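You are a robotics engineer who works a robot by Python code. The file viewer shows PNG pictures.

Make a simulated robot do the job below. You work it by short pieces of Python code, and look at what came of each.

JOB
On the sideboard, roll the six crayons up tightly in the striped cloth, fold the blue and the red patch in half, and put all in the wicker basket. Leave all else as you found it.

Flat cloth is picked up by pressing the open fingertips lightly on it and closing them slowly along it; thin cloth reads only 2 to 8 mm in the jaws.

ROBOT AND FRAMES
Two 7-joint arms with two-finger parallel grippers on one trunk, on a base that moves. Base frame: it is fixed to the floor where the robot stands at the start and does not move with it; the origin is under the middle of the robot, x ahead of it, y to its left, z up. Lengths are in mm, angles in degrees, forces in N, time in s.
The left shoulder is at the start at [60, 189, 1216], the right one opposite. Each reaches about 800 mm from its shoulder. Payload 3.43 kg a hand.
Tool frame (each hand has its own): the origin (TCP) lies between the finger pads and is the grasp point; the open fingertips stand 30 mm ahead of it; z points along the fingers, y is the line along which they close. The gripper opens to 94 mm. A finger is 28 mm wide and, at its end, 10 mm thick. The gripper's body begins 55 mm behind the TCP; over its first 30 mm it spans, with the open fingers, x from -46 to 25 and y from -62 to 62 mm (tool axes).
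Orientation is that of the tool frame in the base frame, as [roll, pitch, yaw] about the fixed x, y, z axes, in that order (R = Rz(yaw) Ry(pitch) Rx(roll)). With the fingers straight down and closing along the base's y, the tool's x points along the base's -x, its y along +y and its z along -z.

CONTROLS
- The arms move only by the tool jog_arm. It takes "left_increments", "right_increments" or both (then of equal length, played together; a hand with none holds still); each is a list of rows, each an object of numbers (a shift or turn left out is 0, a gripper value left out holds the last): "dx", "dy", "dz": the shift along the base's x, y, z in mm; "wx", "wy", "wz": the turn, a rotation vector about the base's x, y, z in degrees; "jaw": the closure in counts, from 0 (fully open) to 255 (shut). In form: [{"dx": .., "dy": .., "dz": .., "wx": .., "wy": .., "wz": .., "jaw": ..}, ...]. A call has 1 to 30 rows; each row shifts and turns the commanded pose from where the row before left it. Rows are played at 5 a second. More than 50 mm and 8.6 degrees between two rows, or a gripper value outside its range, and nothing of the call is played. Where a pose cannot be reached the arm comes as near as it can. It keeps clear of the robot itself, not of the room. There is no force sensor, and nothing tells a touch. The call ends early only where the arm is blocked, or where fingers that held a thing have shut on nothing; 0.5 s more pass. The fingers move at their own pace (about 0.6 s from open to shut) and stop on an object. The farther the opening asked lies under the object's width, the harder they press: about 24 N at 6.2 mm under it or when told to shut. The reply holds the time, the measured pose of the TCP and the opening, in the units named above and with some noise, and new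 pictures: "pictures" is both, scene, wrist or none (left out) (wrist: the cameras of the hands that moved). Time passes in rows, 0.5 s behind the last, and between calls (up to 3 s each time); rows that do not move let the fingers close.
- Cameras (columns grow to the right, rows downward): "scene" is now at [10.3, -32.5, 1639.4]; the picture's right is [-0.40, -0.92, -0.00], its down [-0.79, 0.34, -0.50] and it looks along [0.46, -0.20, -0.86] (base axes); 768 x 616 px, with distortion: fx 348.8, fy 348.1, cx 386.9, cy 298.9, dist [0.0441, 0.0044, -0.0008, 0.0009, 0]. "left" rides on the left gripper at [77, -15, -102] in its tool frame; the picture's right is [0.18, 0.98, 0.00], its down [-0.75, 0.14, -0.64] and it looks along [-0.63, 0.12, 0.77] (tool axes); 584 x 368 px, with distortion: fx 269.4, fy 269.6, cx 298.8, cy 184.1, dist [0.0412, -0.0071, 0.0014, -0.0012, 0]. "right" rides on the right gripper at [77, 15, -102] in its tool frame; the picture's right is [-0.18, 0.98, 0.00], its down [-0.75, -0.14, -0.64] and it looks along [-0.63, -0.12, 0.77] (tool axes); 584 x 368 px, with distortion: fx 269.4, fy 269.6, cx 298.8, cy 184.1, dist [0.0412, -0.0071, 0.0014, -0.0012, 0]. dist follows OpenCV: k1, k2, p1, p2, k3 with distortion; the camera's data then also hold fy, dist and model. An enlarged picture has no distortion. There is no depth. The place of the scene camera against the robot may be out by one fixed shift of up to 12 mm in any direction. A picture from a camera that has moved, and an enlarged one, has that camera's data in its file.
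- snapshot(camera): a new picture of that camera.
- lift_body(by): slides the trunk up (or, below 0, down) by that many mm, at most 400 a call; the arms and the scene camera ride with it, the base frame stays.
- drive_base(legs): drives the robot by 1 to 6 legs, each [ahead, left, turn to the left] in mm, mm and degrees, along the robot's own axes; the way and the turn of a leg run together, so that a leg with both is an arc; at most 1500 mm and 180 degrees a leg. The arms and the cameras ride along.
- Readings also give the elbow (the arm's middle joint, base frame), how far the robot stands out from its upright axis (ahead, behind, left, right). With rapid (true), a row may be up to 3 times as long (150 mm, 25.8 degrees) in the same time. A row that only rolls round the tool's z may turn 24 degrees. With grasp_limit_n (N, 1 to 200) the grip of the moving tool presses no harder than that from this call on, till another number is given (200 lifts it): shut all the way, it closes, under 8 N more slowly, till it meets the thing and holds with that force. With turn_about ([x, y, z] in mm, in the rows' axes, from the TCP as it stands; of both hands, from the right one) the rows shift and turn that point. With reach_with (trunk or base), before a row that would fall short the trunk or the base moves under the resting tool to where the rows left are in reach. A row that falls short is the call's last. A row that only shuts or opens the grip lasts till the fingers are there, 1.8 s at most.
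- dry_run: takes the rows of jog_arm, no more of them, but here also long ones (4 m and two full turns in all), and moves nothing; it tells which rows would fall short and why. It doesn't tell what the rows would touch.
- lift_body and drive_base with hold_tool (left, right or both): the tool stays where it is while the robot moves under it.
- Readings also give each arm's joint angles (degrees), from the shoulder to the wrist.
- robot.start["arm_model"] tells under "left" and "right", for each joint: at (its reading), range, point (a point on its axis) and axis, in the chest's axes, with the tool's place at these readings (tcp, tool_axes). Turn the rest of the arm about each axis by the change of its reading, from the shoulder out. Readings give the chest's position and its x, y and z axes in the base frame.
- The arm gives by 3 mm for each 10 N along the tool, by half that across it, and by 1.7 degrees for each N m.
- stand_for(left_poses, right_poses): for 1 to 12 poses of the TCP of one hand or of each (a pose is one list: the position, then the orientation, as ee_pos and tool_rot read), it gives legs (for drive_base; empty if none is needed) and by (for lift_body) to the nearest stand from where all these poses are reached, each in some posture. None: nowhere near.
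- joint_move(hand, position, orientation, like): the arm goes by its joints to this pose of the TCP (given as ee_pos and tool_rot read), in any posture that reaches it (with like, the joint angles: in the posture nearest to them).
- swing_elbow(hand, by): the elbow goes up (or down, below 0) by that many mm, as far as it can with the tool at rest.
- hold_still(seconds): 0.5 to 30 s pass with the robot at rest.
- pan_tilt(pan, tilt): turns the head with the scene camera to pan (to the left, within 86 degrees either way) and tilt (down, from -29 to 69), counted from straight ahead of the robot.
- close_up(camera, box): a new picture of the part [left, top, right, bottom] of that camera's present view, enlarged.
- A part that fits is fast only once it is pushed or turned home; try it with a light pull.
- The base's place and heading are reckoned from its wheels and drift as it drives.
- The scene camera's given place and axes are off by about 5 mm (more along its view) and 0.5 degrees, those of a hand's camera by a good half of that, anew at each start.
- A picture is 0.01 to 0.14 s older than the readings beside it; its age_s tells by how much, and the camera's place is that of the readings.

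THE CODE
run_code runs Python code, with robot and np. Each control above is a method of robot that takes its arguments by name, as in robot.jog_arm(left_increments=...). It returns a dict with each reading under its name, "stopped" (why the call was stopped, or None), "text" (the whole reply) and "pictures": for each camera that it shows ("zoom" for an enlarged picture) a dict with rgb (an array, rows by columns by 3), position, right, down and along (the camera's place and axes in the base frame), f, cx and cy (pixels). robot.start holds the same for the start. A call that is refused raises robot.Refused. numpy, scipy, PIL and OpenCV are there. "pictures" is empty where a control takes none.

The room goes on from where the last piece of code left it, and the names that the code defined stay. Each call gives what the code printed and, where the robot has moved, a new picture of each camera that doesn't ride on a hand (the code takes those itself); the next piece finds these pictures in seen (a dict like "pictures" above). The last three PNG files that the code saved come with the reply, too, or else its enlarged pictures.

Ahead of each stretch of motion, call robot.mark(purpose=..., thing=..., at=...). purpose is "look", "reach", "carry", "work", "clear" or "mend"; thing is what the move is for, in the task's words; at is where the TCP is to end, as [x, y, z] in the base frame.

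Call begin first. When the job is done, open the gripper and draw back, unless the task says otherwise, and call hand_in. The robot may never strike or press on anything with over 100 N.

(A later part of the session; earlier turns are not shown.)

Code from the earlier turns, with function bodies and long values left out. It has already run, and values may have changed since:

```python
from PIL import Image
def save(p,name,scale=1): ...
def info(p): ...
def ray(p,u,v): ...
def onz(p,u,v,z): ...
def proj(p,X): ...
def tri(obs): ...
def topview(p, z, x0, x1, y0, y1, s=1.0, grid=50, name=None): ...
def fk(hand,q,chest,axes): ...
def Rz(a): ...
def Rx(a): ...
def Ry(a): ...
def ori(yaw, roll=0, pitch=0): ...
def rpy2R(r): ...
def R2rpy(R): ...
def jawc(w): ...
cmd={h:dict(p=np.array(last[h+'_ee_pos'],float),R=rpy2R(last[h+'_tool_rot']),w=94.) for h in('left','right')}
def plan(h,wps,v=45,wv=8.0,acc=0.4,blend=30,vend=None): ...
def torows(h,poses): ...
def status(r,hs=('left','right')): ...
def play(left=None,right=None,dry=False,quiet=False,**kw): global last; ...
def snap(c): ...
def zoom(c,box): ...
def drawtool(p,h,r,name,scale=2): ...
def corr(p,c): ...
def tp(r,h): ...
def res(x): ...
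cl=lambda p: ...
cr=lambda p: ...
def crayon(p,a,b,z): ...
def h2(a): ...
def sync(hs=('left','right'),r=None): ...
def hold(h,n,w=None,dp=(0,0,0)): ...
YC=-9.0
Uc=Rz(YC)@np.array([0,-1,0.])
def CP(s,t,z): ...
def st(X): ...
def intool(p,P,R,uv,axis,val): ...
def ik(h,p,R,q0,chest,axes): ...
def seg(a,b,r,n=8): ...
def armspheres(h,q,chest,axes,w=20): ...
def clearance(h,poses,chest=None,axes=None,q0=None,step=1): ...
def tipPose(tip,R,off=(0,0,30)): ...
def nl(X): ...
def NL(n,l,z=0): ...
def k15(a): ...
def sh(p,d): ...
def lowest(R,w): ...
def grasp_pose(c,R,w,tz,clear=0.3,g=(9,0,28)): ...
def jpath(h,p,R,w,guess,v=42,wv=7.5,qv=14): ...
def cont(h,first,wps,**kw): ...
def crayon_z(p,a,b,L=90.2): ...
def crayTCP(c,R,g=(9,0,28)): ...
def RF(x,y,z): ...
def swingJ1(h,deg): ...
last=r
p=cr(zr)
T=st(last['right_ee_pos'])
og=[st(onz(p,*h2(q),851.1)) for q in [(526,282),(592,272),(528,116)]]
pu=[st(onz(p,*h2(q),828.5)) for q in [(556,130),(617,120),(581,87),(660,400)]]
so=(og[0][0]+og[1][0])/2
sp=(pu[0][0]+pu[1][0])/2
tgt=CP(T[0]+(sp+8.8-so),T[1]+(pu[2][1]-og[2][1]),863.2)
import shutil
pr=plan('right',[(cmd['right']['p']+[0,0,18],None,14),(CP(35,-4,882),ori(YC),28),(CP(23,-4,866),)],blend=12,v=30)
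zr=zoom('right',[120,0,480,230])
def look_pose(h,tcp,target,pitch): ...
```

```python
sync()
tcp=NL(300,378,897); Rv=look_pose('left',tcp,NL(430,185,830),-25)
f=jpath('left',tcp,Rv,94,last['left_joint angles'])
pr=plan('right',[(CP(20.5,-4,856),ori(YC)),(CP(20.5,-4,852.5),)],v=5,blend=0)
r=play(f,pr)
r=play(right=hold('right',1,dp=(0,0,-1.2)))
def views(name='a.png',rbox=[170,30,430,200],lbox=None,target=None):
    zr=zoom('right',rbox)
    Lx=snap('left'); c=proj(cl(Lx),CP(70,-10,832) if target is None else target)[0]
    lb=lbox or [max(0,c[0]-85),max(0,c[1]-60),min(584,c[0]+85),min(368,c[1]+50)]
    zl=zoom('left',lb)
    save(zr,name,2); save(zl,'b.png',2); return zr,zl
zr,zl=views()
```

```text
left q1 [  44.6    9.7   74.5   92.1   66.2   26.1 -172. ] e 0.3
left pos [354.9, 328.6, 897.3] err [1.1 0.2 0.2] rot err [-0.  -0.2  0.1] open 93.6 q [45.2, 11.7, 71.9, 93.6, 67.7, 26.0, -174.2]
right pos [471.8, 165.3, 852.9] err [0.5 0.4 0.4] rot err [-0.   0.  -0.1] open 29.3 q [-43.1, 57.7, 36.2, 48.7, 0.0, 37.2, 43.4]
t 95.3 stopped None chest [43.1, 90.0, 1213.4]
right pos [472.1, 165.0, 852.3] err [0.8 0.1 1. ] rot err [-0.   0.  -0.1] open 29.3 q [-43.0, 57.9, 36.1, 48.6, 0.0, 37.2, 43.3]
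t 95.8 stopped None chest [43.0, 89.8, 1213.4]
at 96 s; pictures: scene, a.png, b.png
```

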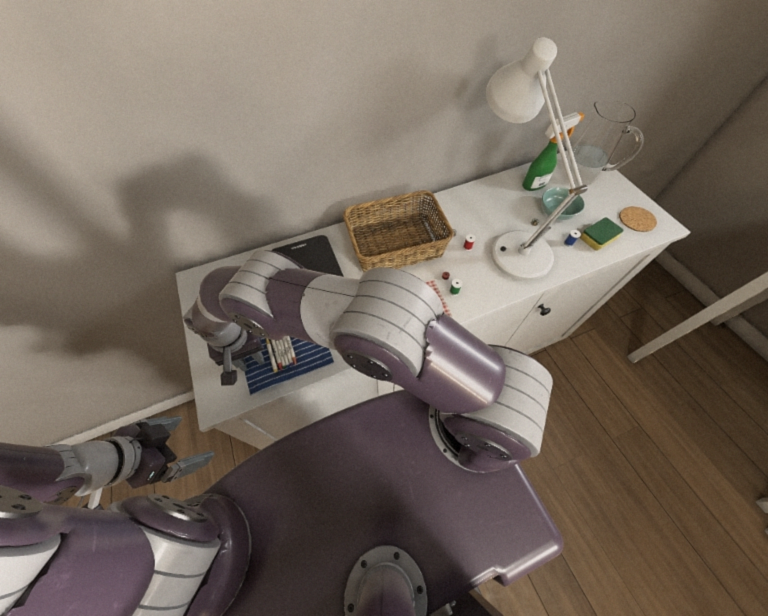

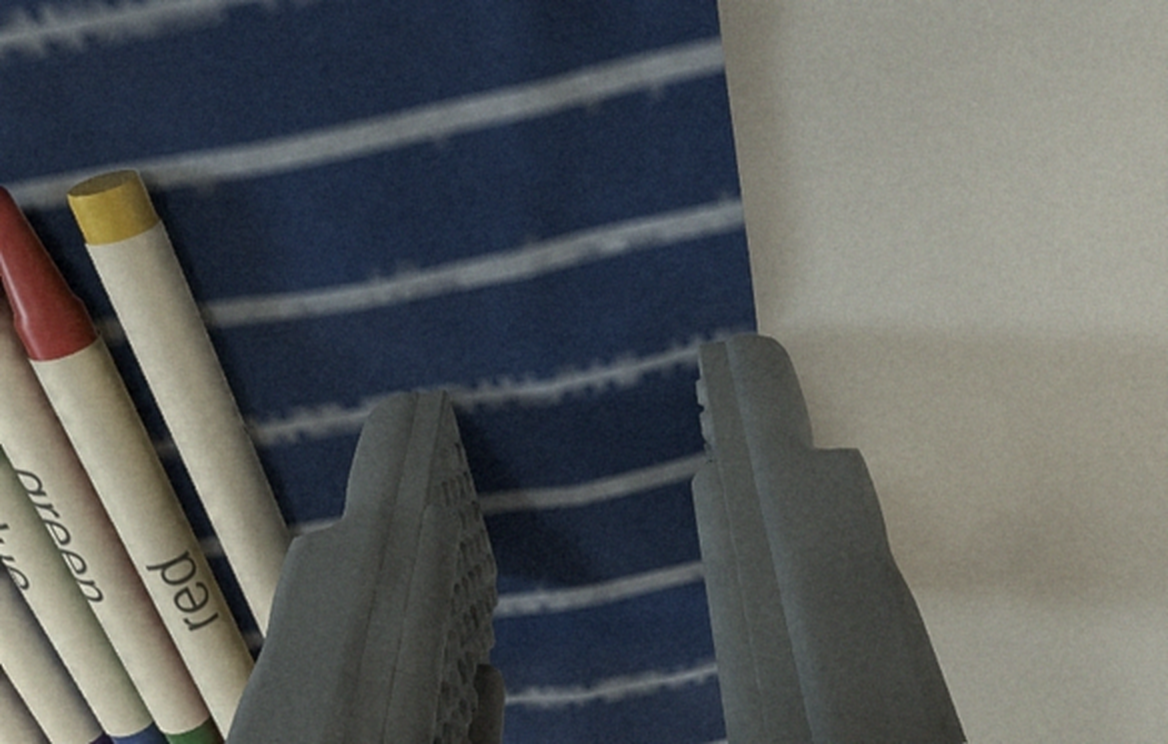

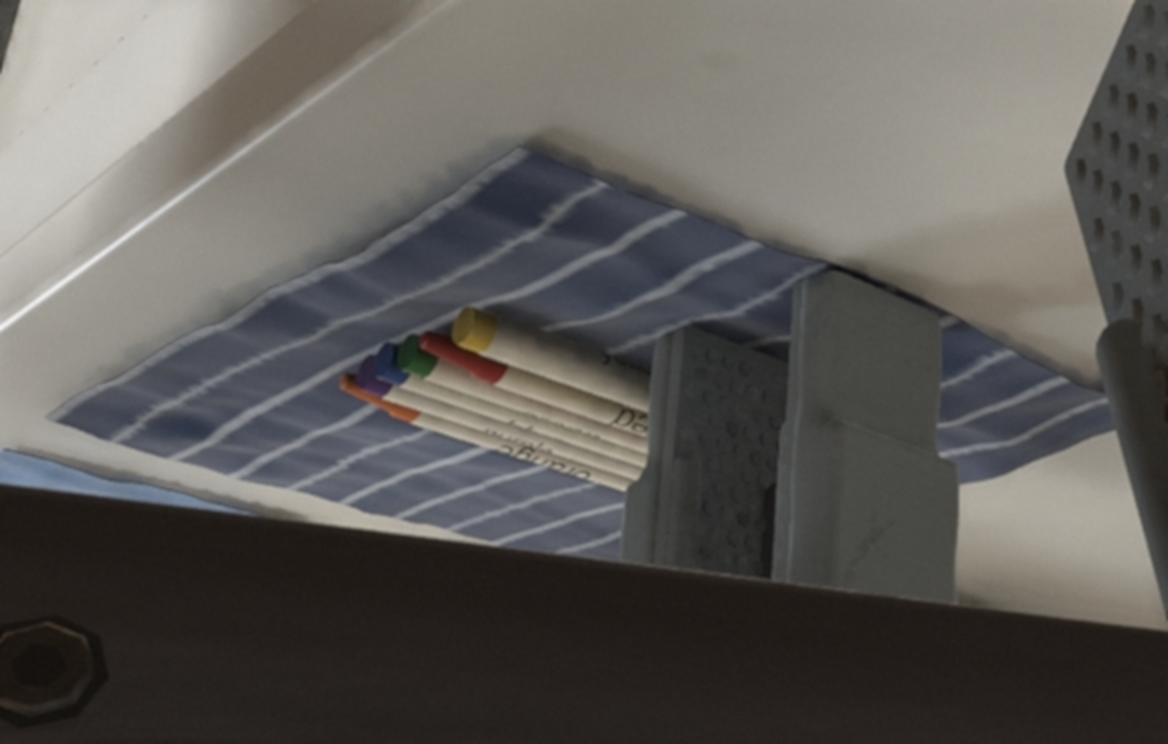

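```python
def pinch(h,dirn,ws,dz=-0.6,wend=4):
    """close along the cloth, keeping the finger on the +dirn side fixed"""
    p0=cmd[h]['p']+[0,0,dz]; w0=cmd[h]['w']; out=[(p0,cmd[h]['R'],w0)]
    for w in ws: out.append((p0+np.array(dirn)*(w0-w)/2,cmd[h]['R'],w))
    wl=ws[-1]
    out.append((p0+np.array(dirn)*(w0-(wl+wend)/2)/2,cmd[h]['R'],0))
    out+=[(p0+np.array(dirn)*(w0-wend)/2,cmd[h]['R'],0)]*2
    return out
def saver(p,name,scale=2): Image.fromarray(p['rgb'][::-1,::-1]).resize((int(p['rgb'].shape[1]*scale),int(p['rgb'].shape[0]*scale)),Image.LANCZOS).save(name)
def views(rbox=[150,20,450,210],target=None,half=80):
    zr=zoom('right',rbox)
    Lx=snap('left'); c=proj(cl(Lx),CP(70,-10,832) if target is None else target)[0]
    zl=zoom('left',[max(0,c[0]-half),max(0,c[1]-half*.7),min(584,c[0]+half),min(368,c[1]+half*.55)])
    saver(zr,'a.png'); saver(zl,'b.png'); return zr,zl
robot.mark(purpose='work',thing='pinch the left edge of the striped cloth',at=CP(33,-4,851).tolist())
r=play(right=pinch('right',Uc,[24.8,21.6,18.4,15.2,12]))
zr,zl=views()
```

```text
right pos [470.1, 153.7, 853.1] err [0.6 0.7 2.4] rot err [ 0.2 -0.   0.1] open 3.6 q [-42.0, 55.9, 37.7, 50.5, 0.3, 35.6, 41.9]
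t 98.2 stopped None chest [42.8, 89.8, 1213.5]
at 98 s; pictures: scene, a.png, b.png
```

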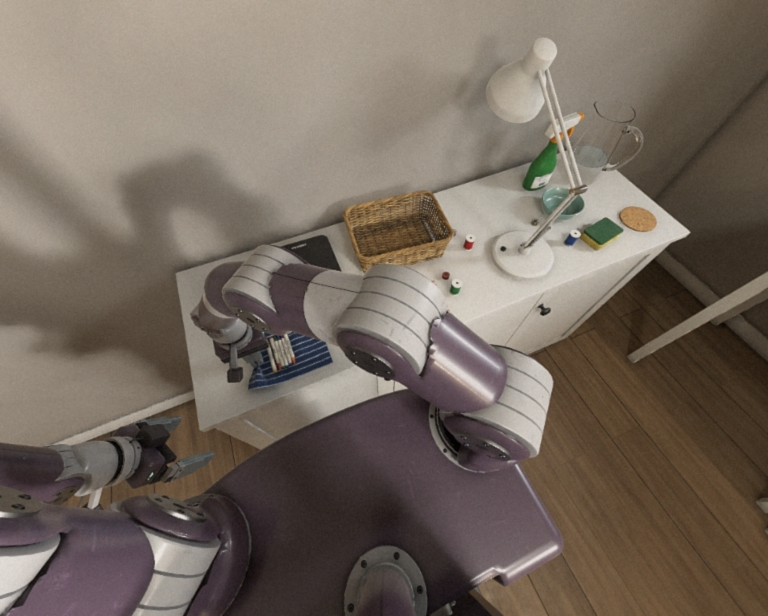

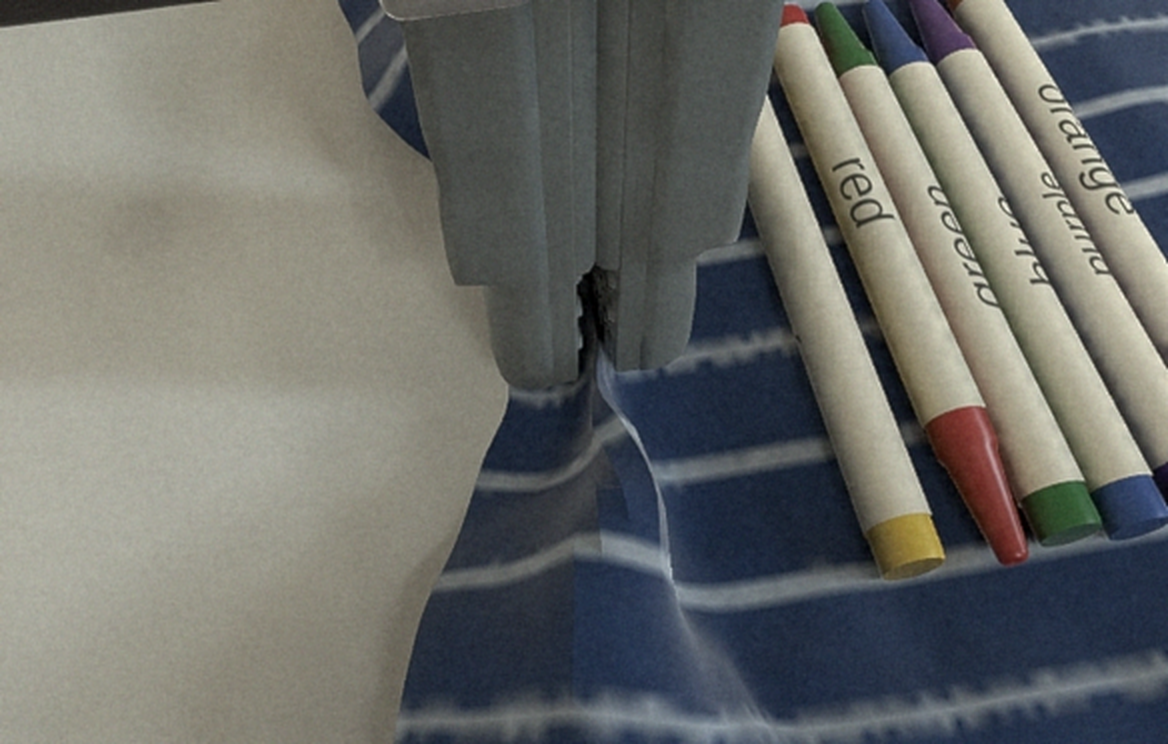

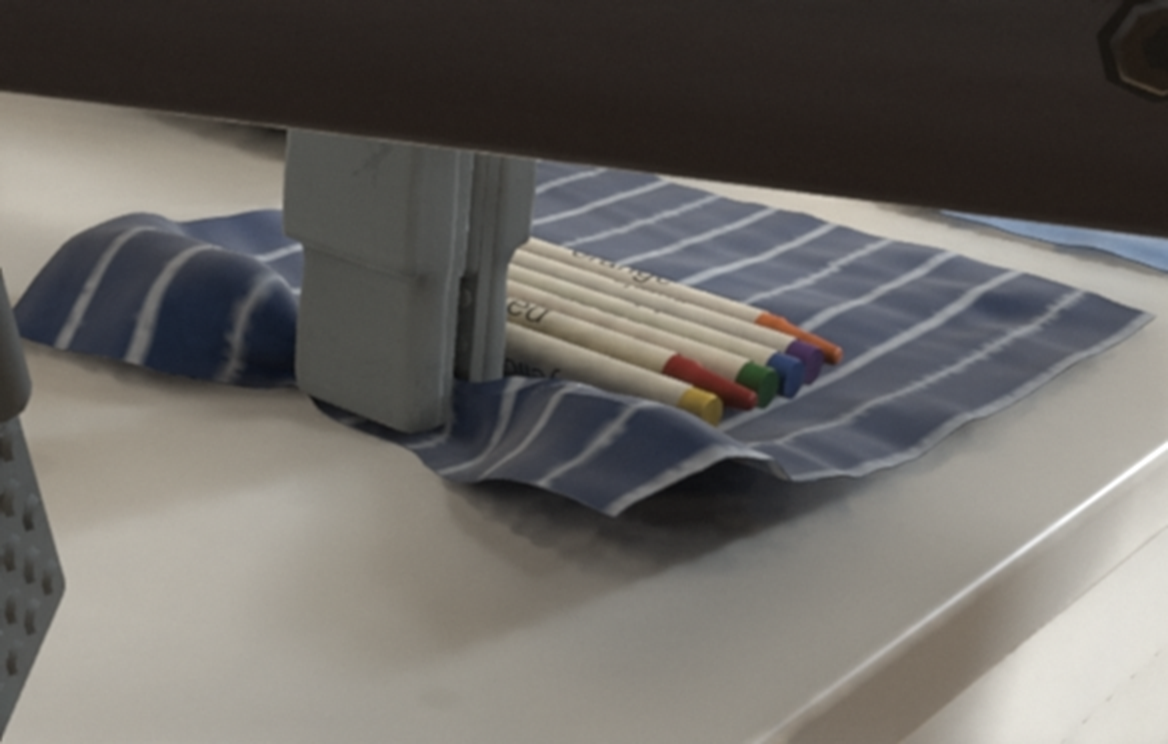

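```python
def tipw(s,z,roll,t=-4,w=None,pitch=0):
    R=ori(YC,roll,pitch); return (CP(s,t,z)-R@np.array([0,0,30.]),R,w)
robot.mark(purpose='work',thing='fold the striped cloth over the crayons',at=tipw(82,845,50)[0].tolist())
pr=plan('right',[tipw(35,831,0),tipw(44,843,10),tipw(56,850,22)],v=8,wv=5,blend=4)
r=play(right=pr)
zr,zl=views()
```

```text
right pos [464.0, 118.9, 878.0] err [-0.   0.2  0.2] rot err [ 0.1  0.2 -0. ] open 1.9 q [-30.3, 34.2, 63.9, 51.6, 47.2, 26.5, -11.7]
t 100.2 stopped None chest [43.0, 89.2, 1209.7]
at 100 s; pictures: scene, a.png, b.png
```

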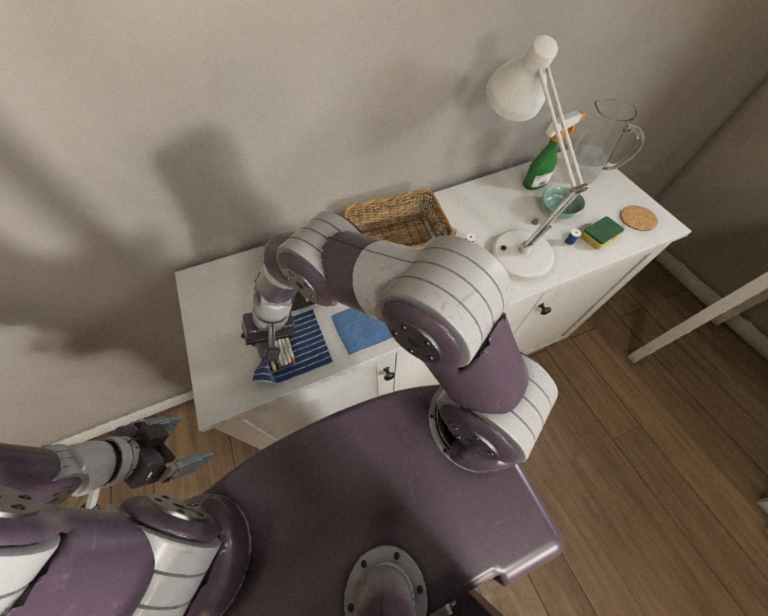

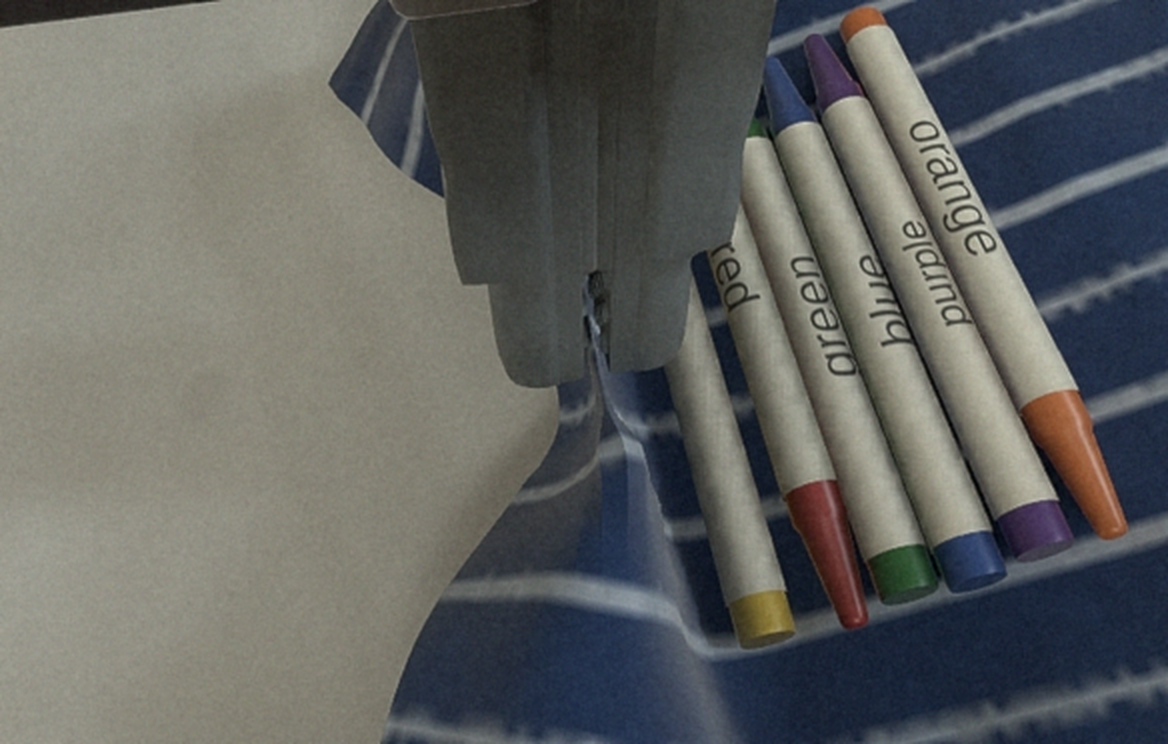

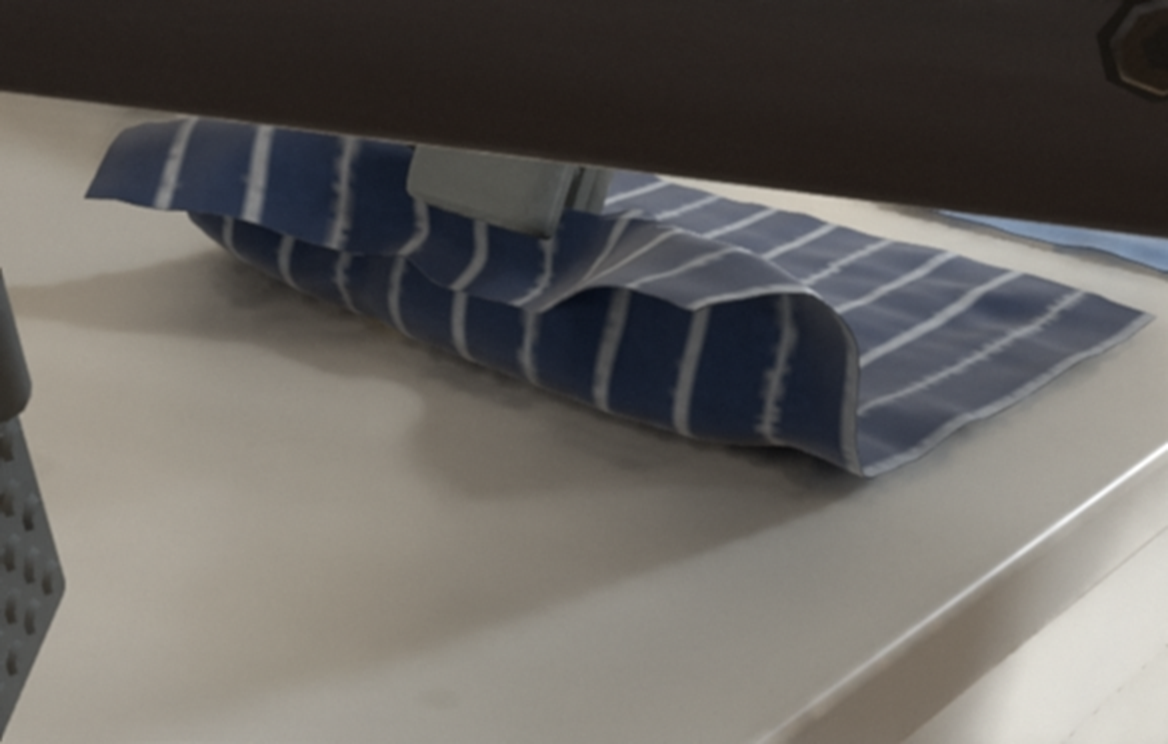

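```python
pr=plan('right',[tipw(69,851,36),tipw(82,848,50)],v=8,wv=5.5,blend=4)
play(right=pr,dry=True)
r=play(right=pr)
zr,zl=views()
```

```text
7 rows; every row is in reach
right pos [459.0, 81.4, 867.7] err [ 0.9 -0.   0.4] rot err [ 0.2 -0.   0.4] open 1.9 q [-14.0, 37.0, 83.2, 34.2, 81.6, 49.0, -56.3]
t 101.9 stopped None chest [43.1, 88.9, 1211.0]
at 102 s; pictures: scene, a.png, b.png
```

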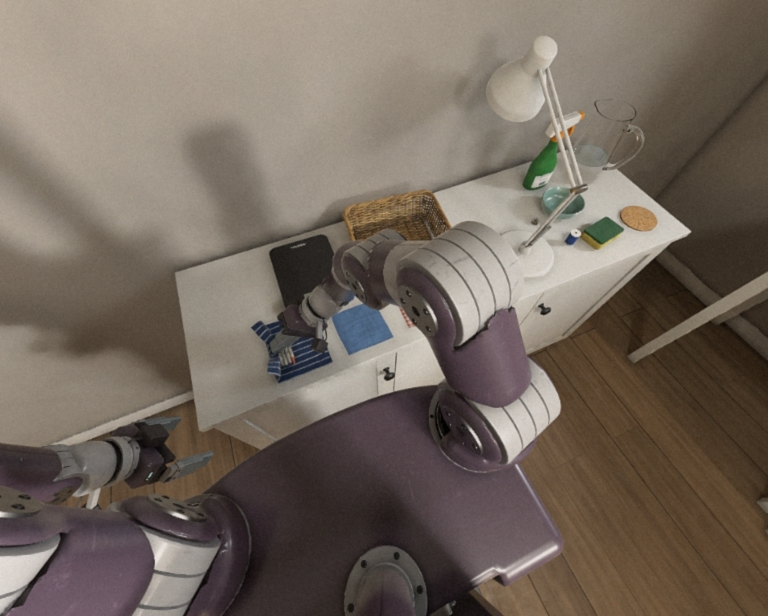

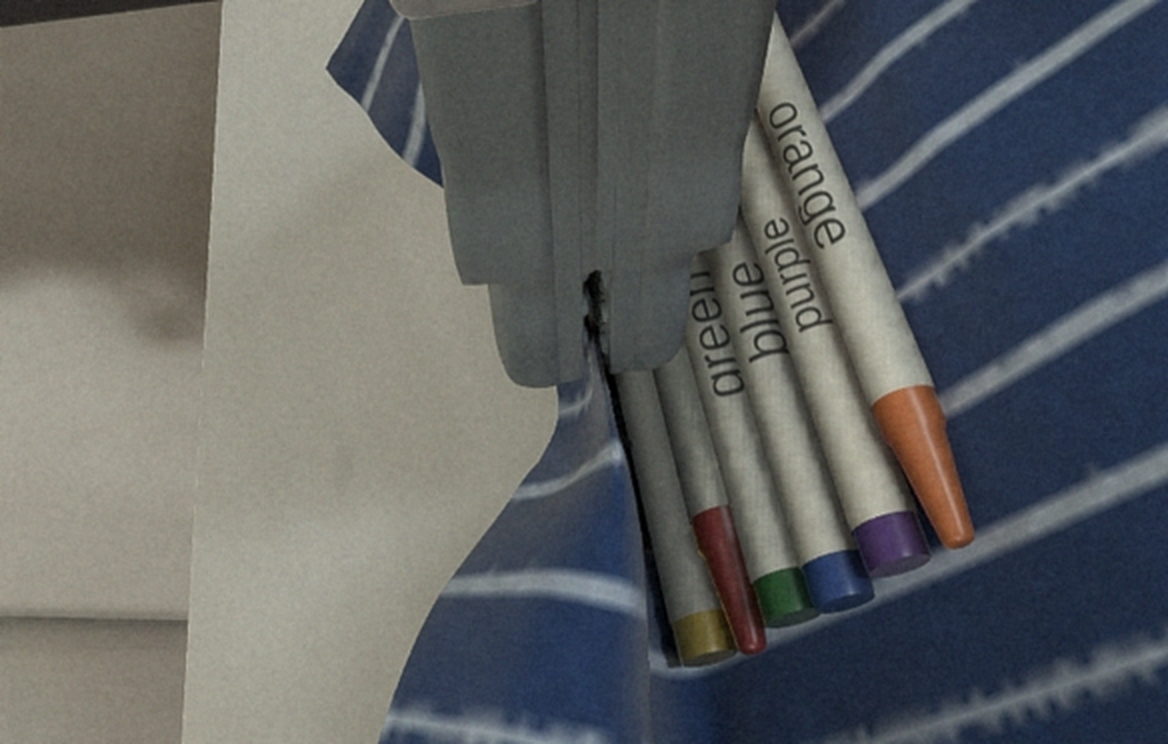

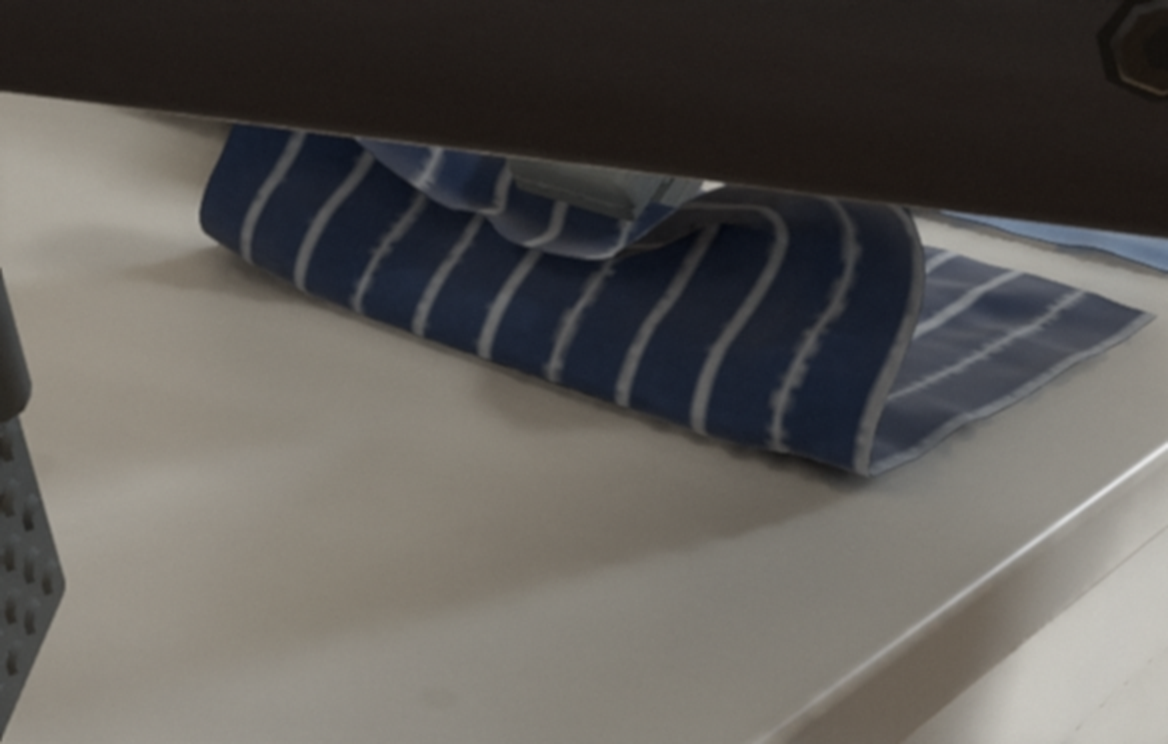

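```python
ZC=zoom('scene',[235,300,345,400]); save(ZC,'c.png',1.5)
p=cr(zr)
def rr(q,p): return (p['rgb'].shape[1]-1-(q[0]/2-.25),p['rgb'].shape[0]-1-(q[1]/2-.25))
print([st(onz(p,*rr(q,zr),828)) for q in [(708,655),(752,648),(787,612),(842,598),(897,562),(960,540)]])
print('fold near corner',st(onz(cl(zl),*rr((868,472),zl),824)),'far',st(onz(cl(zl),*rr((203,228),zl),824)),'right near',st(onz(cl(zl),*rr((1155,314),zl),824)))
saver(snap('right'),'a.png'); saver(snap('left'),'b.png')
```

```text
[array([ 72.2, -49.4, 828. ]), array([ 79.9, -50.8, 828. ]), array([ 86.9, -48.6, 828. ]), array([ 95.5, -49.7, 828. ]), array([104.5, -48.6, 828. ]), array([113.2, -49.2, 828. ])]
fold near corner [ 66.2 -75.1 824. ] far [ 69.9  91.7 824. ] right near [193.6 -76.1 824. ]
at 102 s; pictures: c.png, a.png, b.png
```

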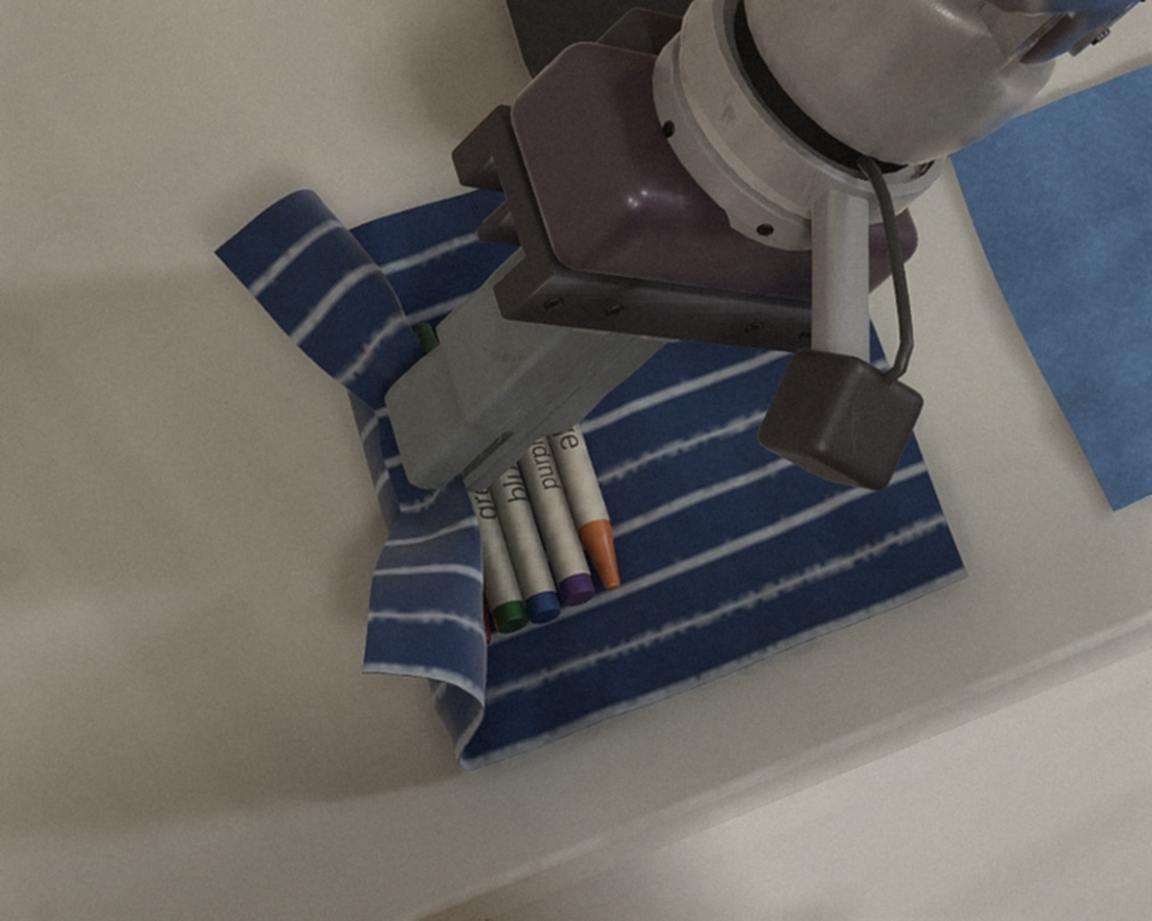

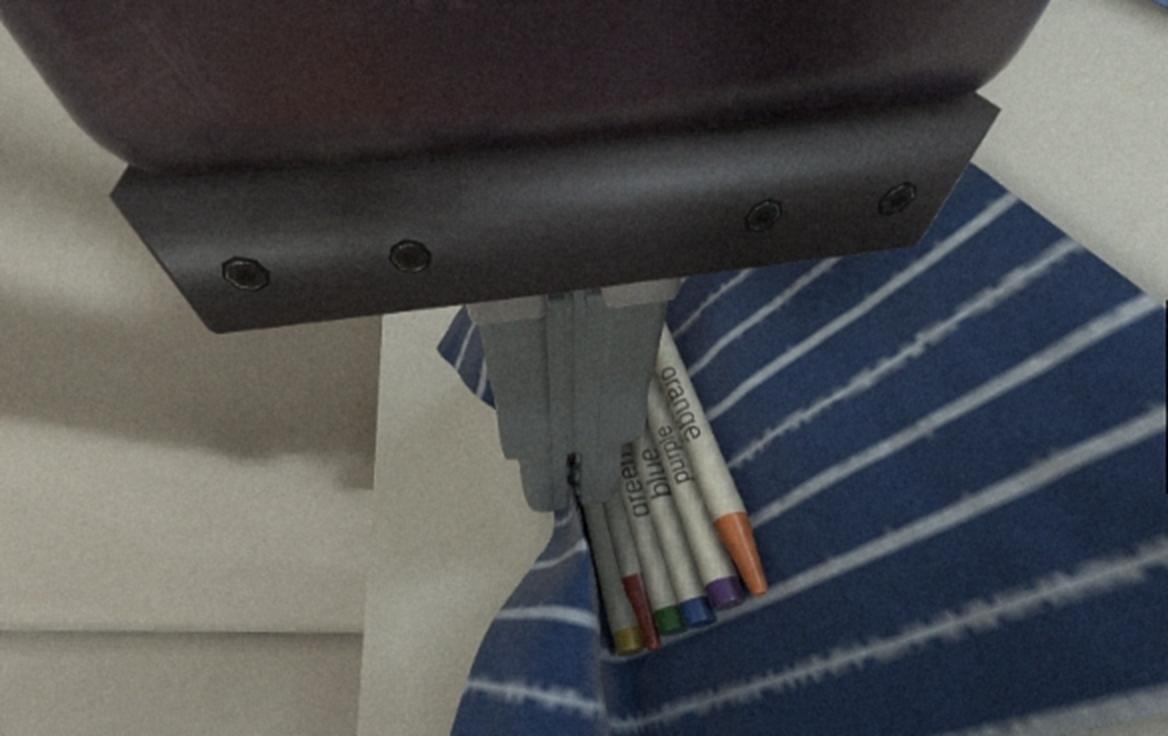

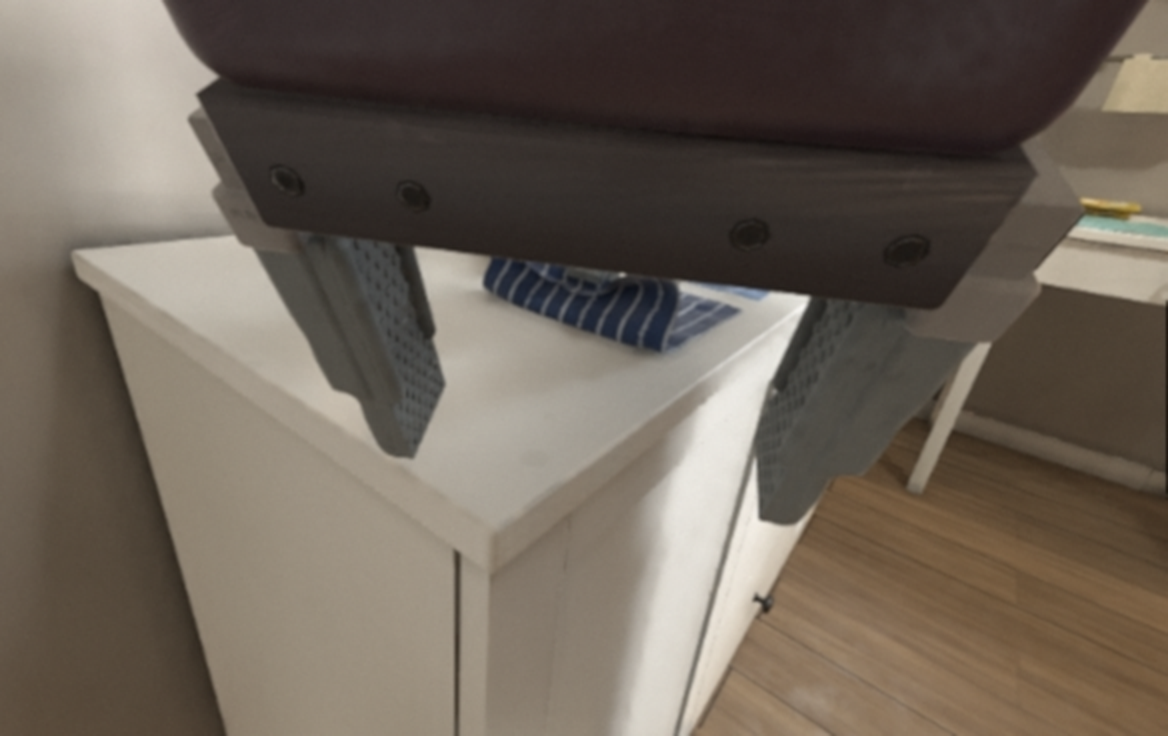

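```python
pr=plan('right',[tipw(90,844,54)],v=6,wv=3)
pr+=[tipw(90,846,54,w=14),tipw(90,848,54,w=20),tipw(90,848,54,w=20)]
play(right=pr,dry=True)
r=play(right=pr)
zr,zl=views()
ZC=zoom('scene',[235,300,345,400]); save(ZC,'c.png',1.5)
```

```text
7 rows; every row is in reach
right pos [456.8, 72.6, 865.4] err [ 0.1  0.3 -0.2] rot err [-0.2  0.  -0. ] open 19.7 q [-11.4, 39.1, 83.8, 32.6, 83.1, 52.8, -59.5]
t 103.7 stopped None chest [43.0, 89.0, 1211.0]
at 104 s; pictures: scene, a.png, b.png, c.png
```

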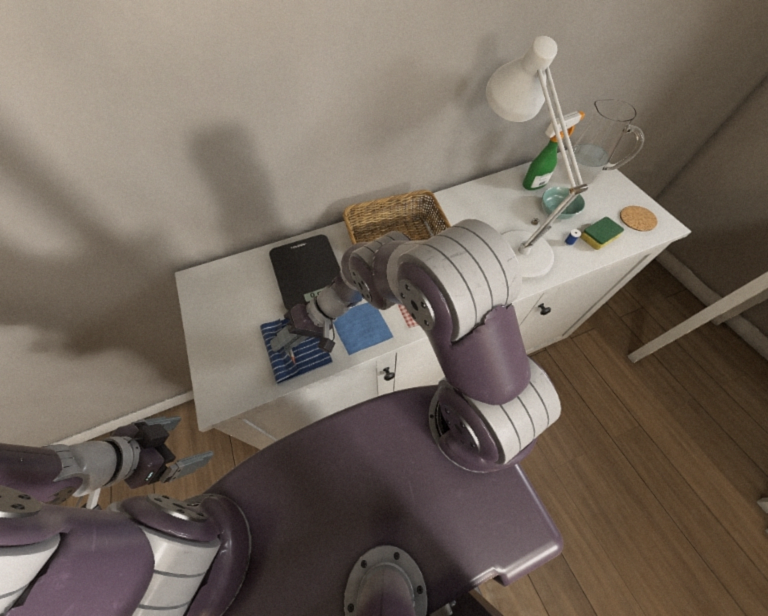

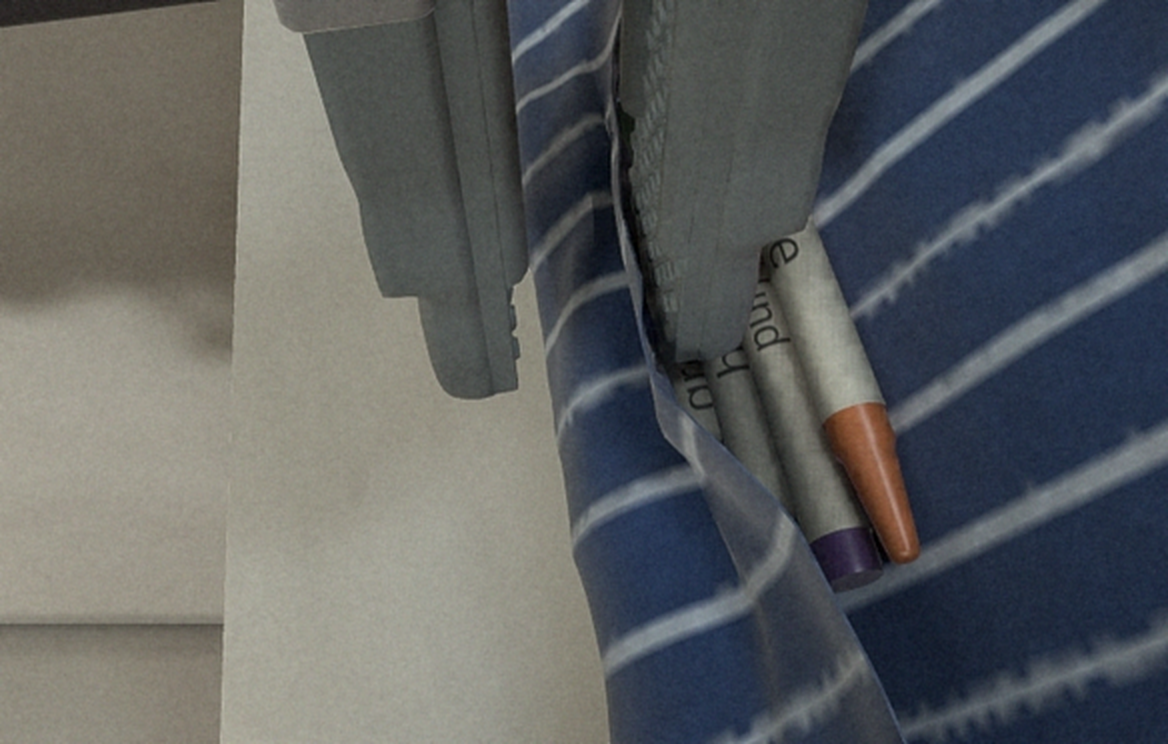

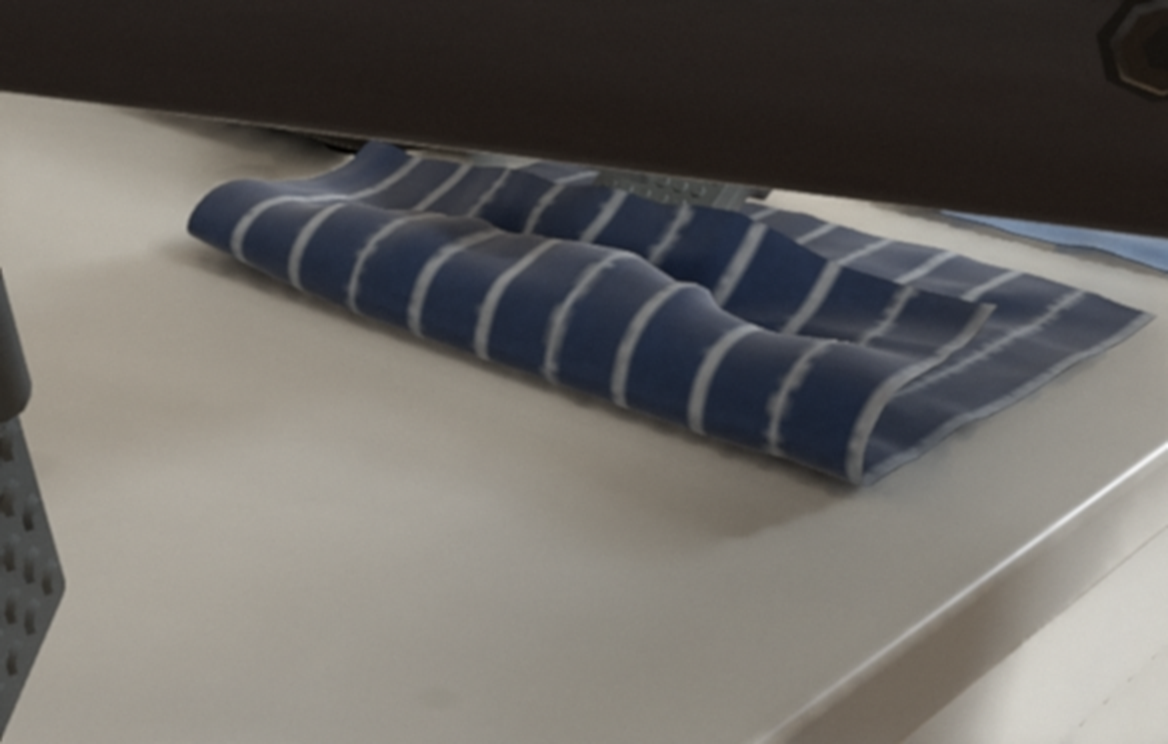

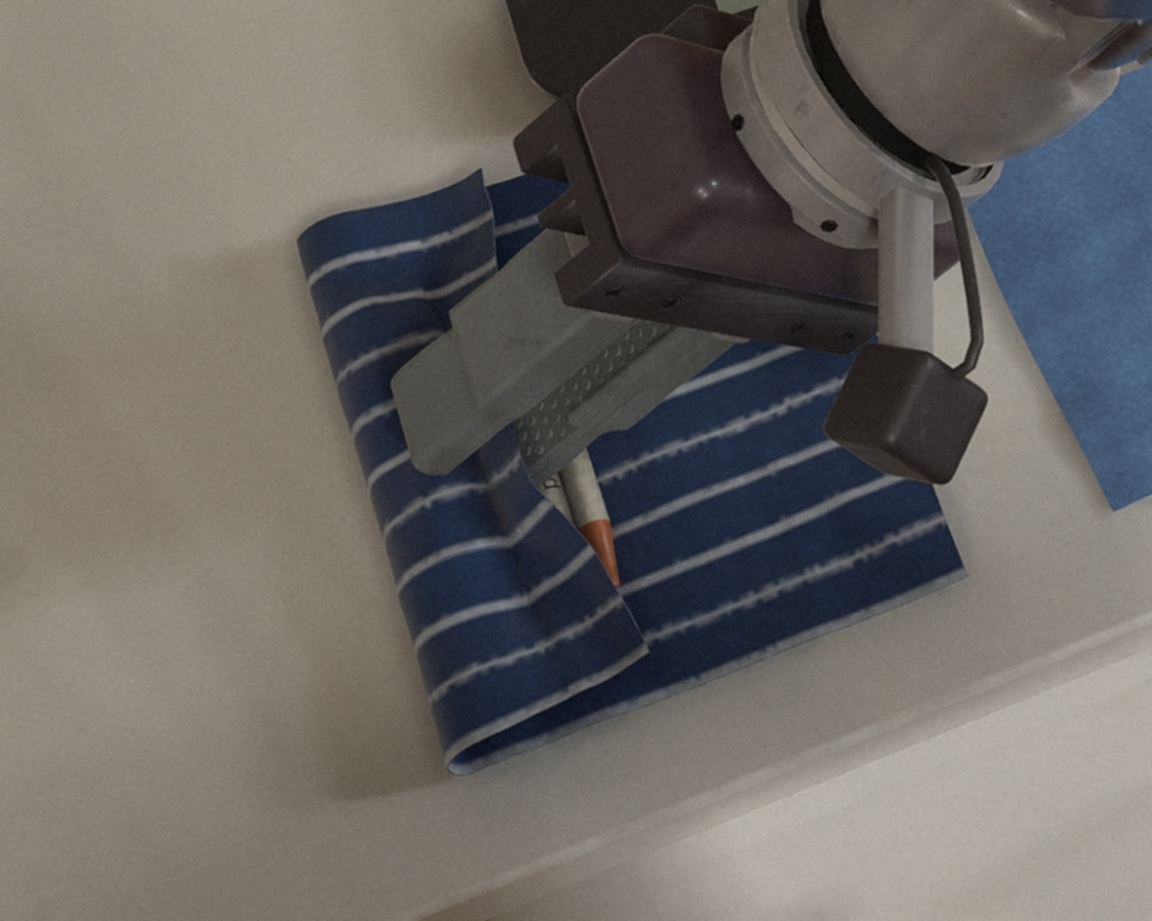

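```python
pr=plan('right',[tipw(112,850,50,w=20),tipw(130,862,40,w=30),tipw(112,880,12,w=70),tipw(95,872,0,w=74)],v=20,wv=8,blend=10)
r=play(right=pr)
zr,zl=views(rbox=[100,0,500,240])
ZC=zoom('scene',[235,300,345,400]); save(ZC,'c.png',1.5)
```

```text
right pos [460.0, 91.6, 901.9] err [ 0.3  0.3 -0.1] rot err [0.1 0.1 0.4] open 73.7 q [-35.8, 38.7, 44.9, 64.1, 0.3, 32.1, 35.4]
t 105.9 stopped None chest [43.1, 89.9, 1211.0]
at 106 s; pictures: scene, a.png, b.png, c.png
```

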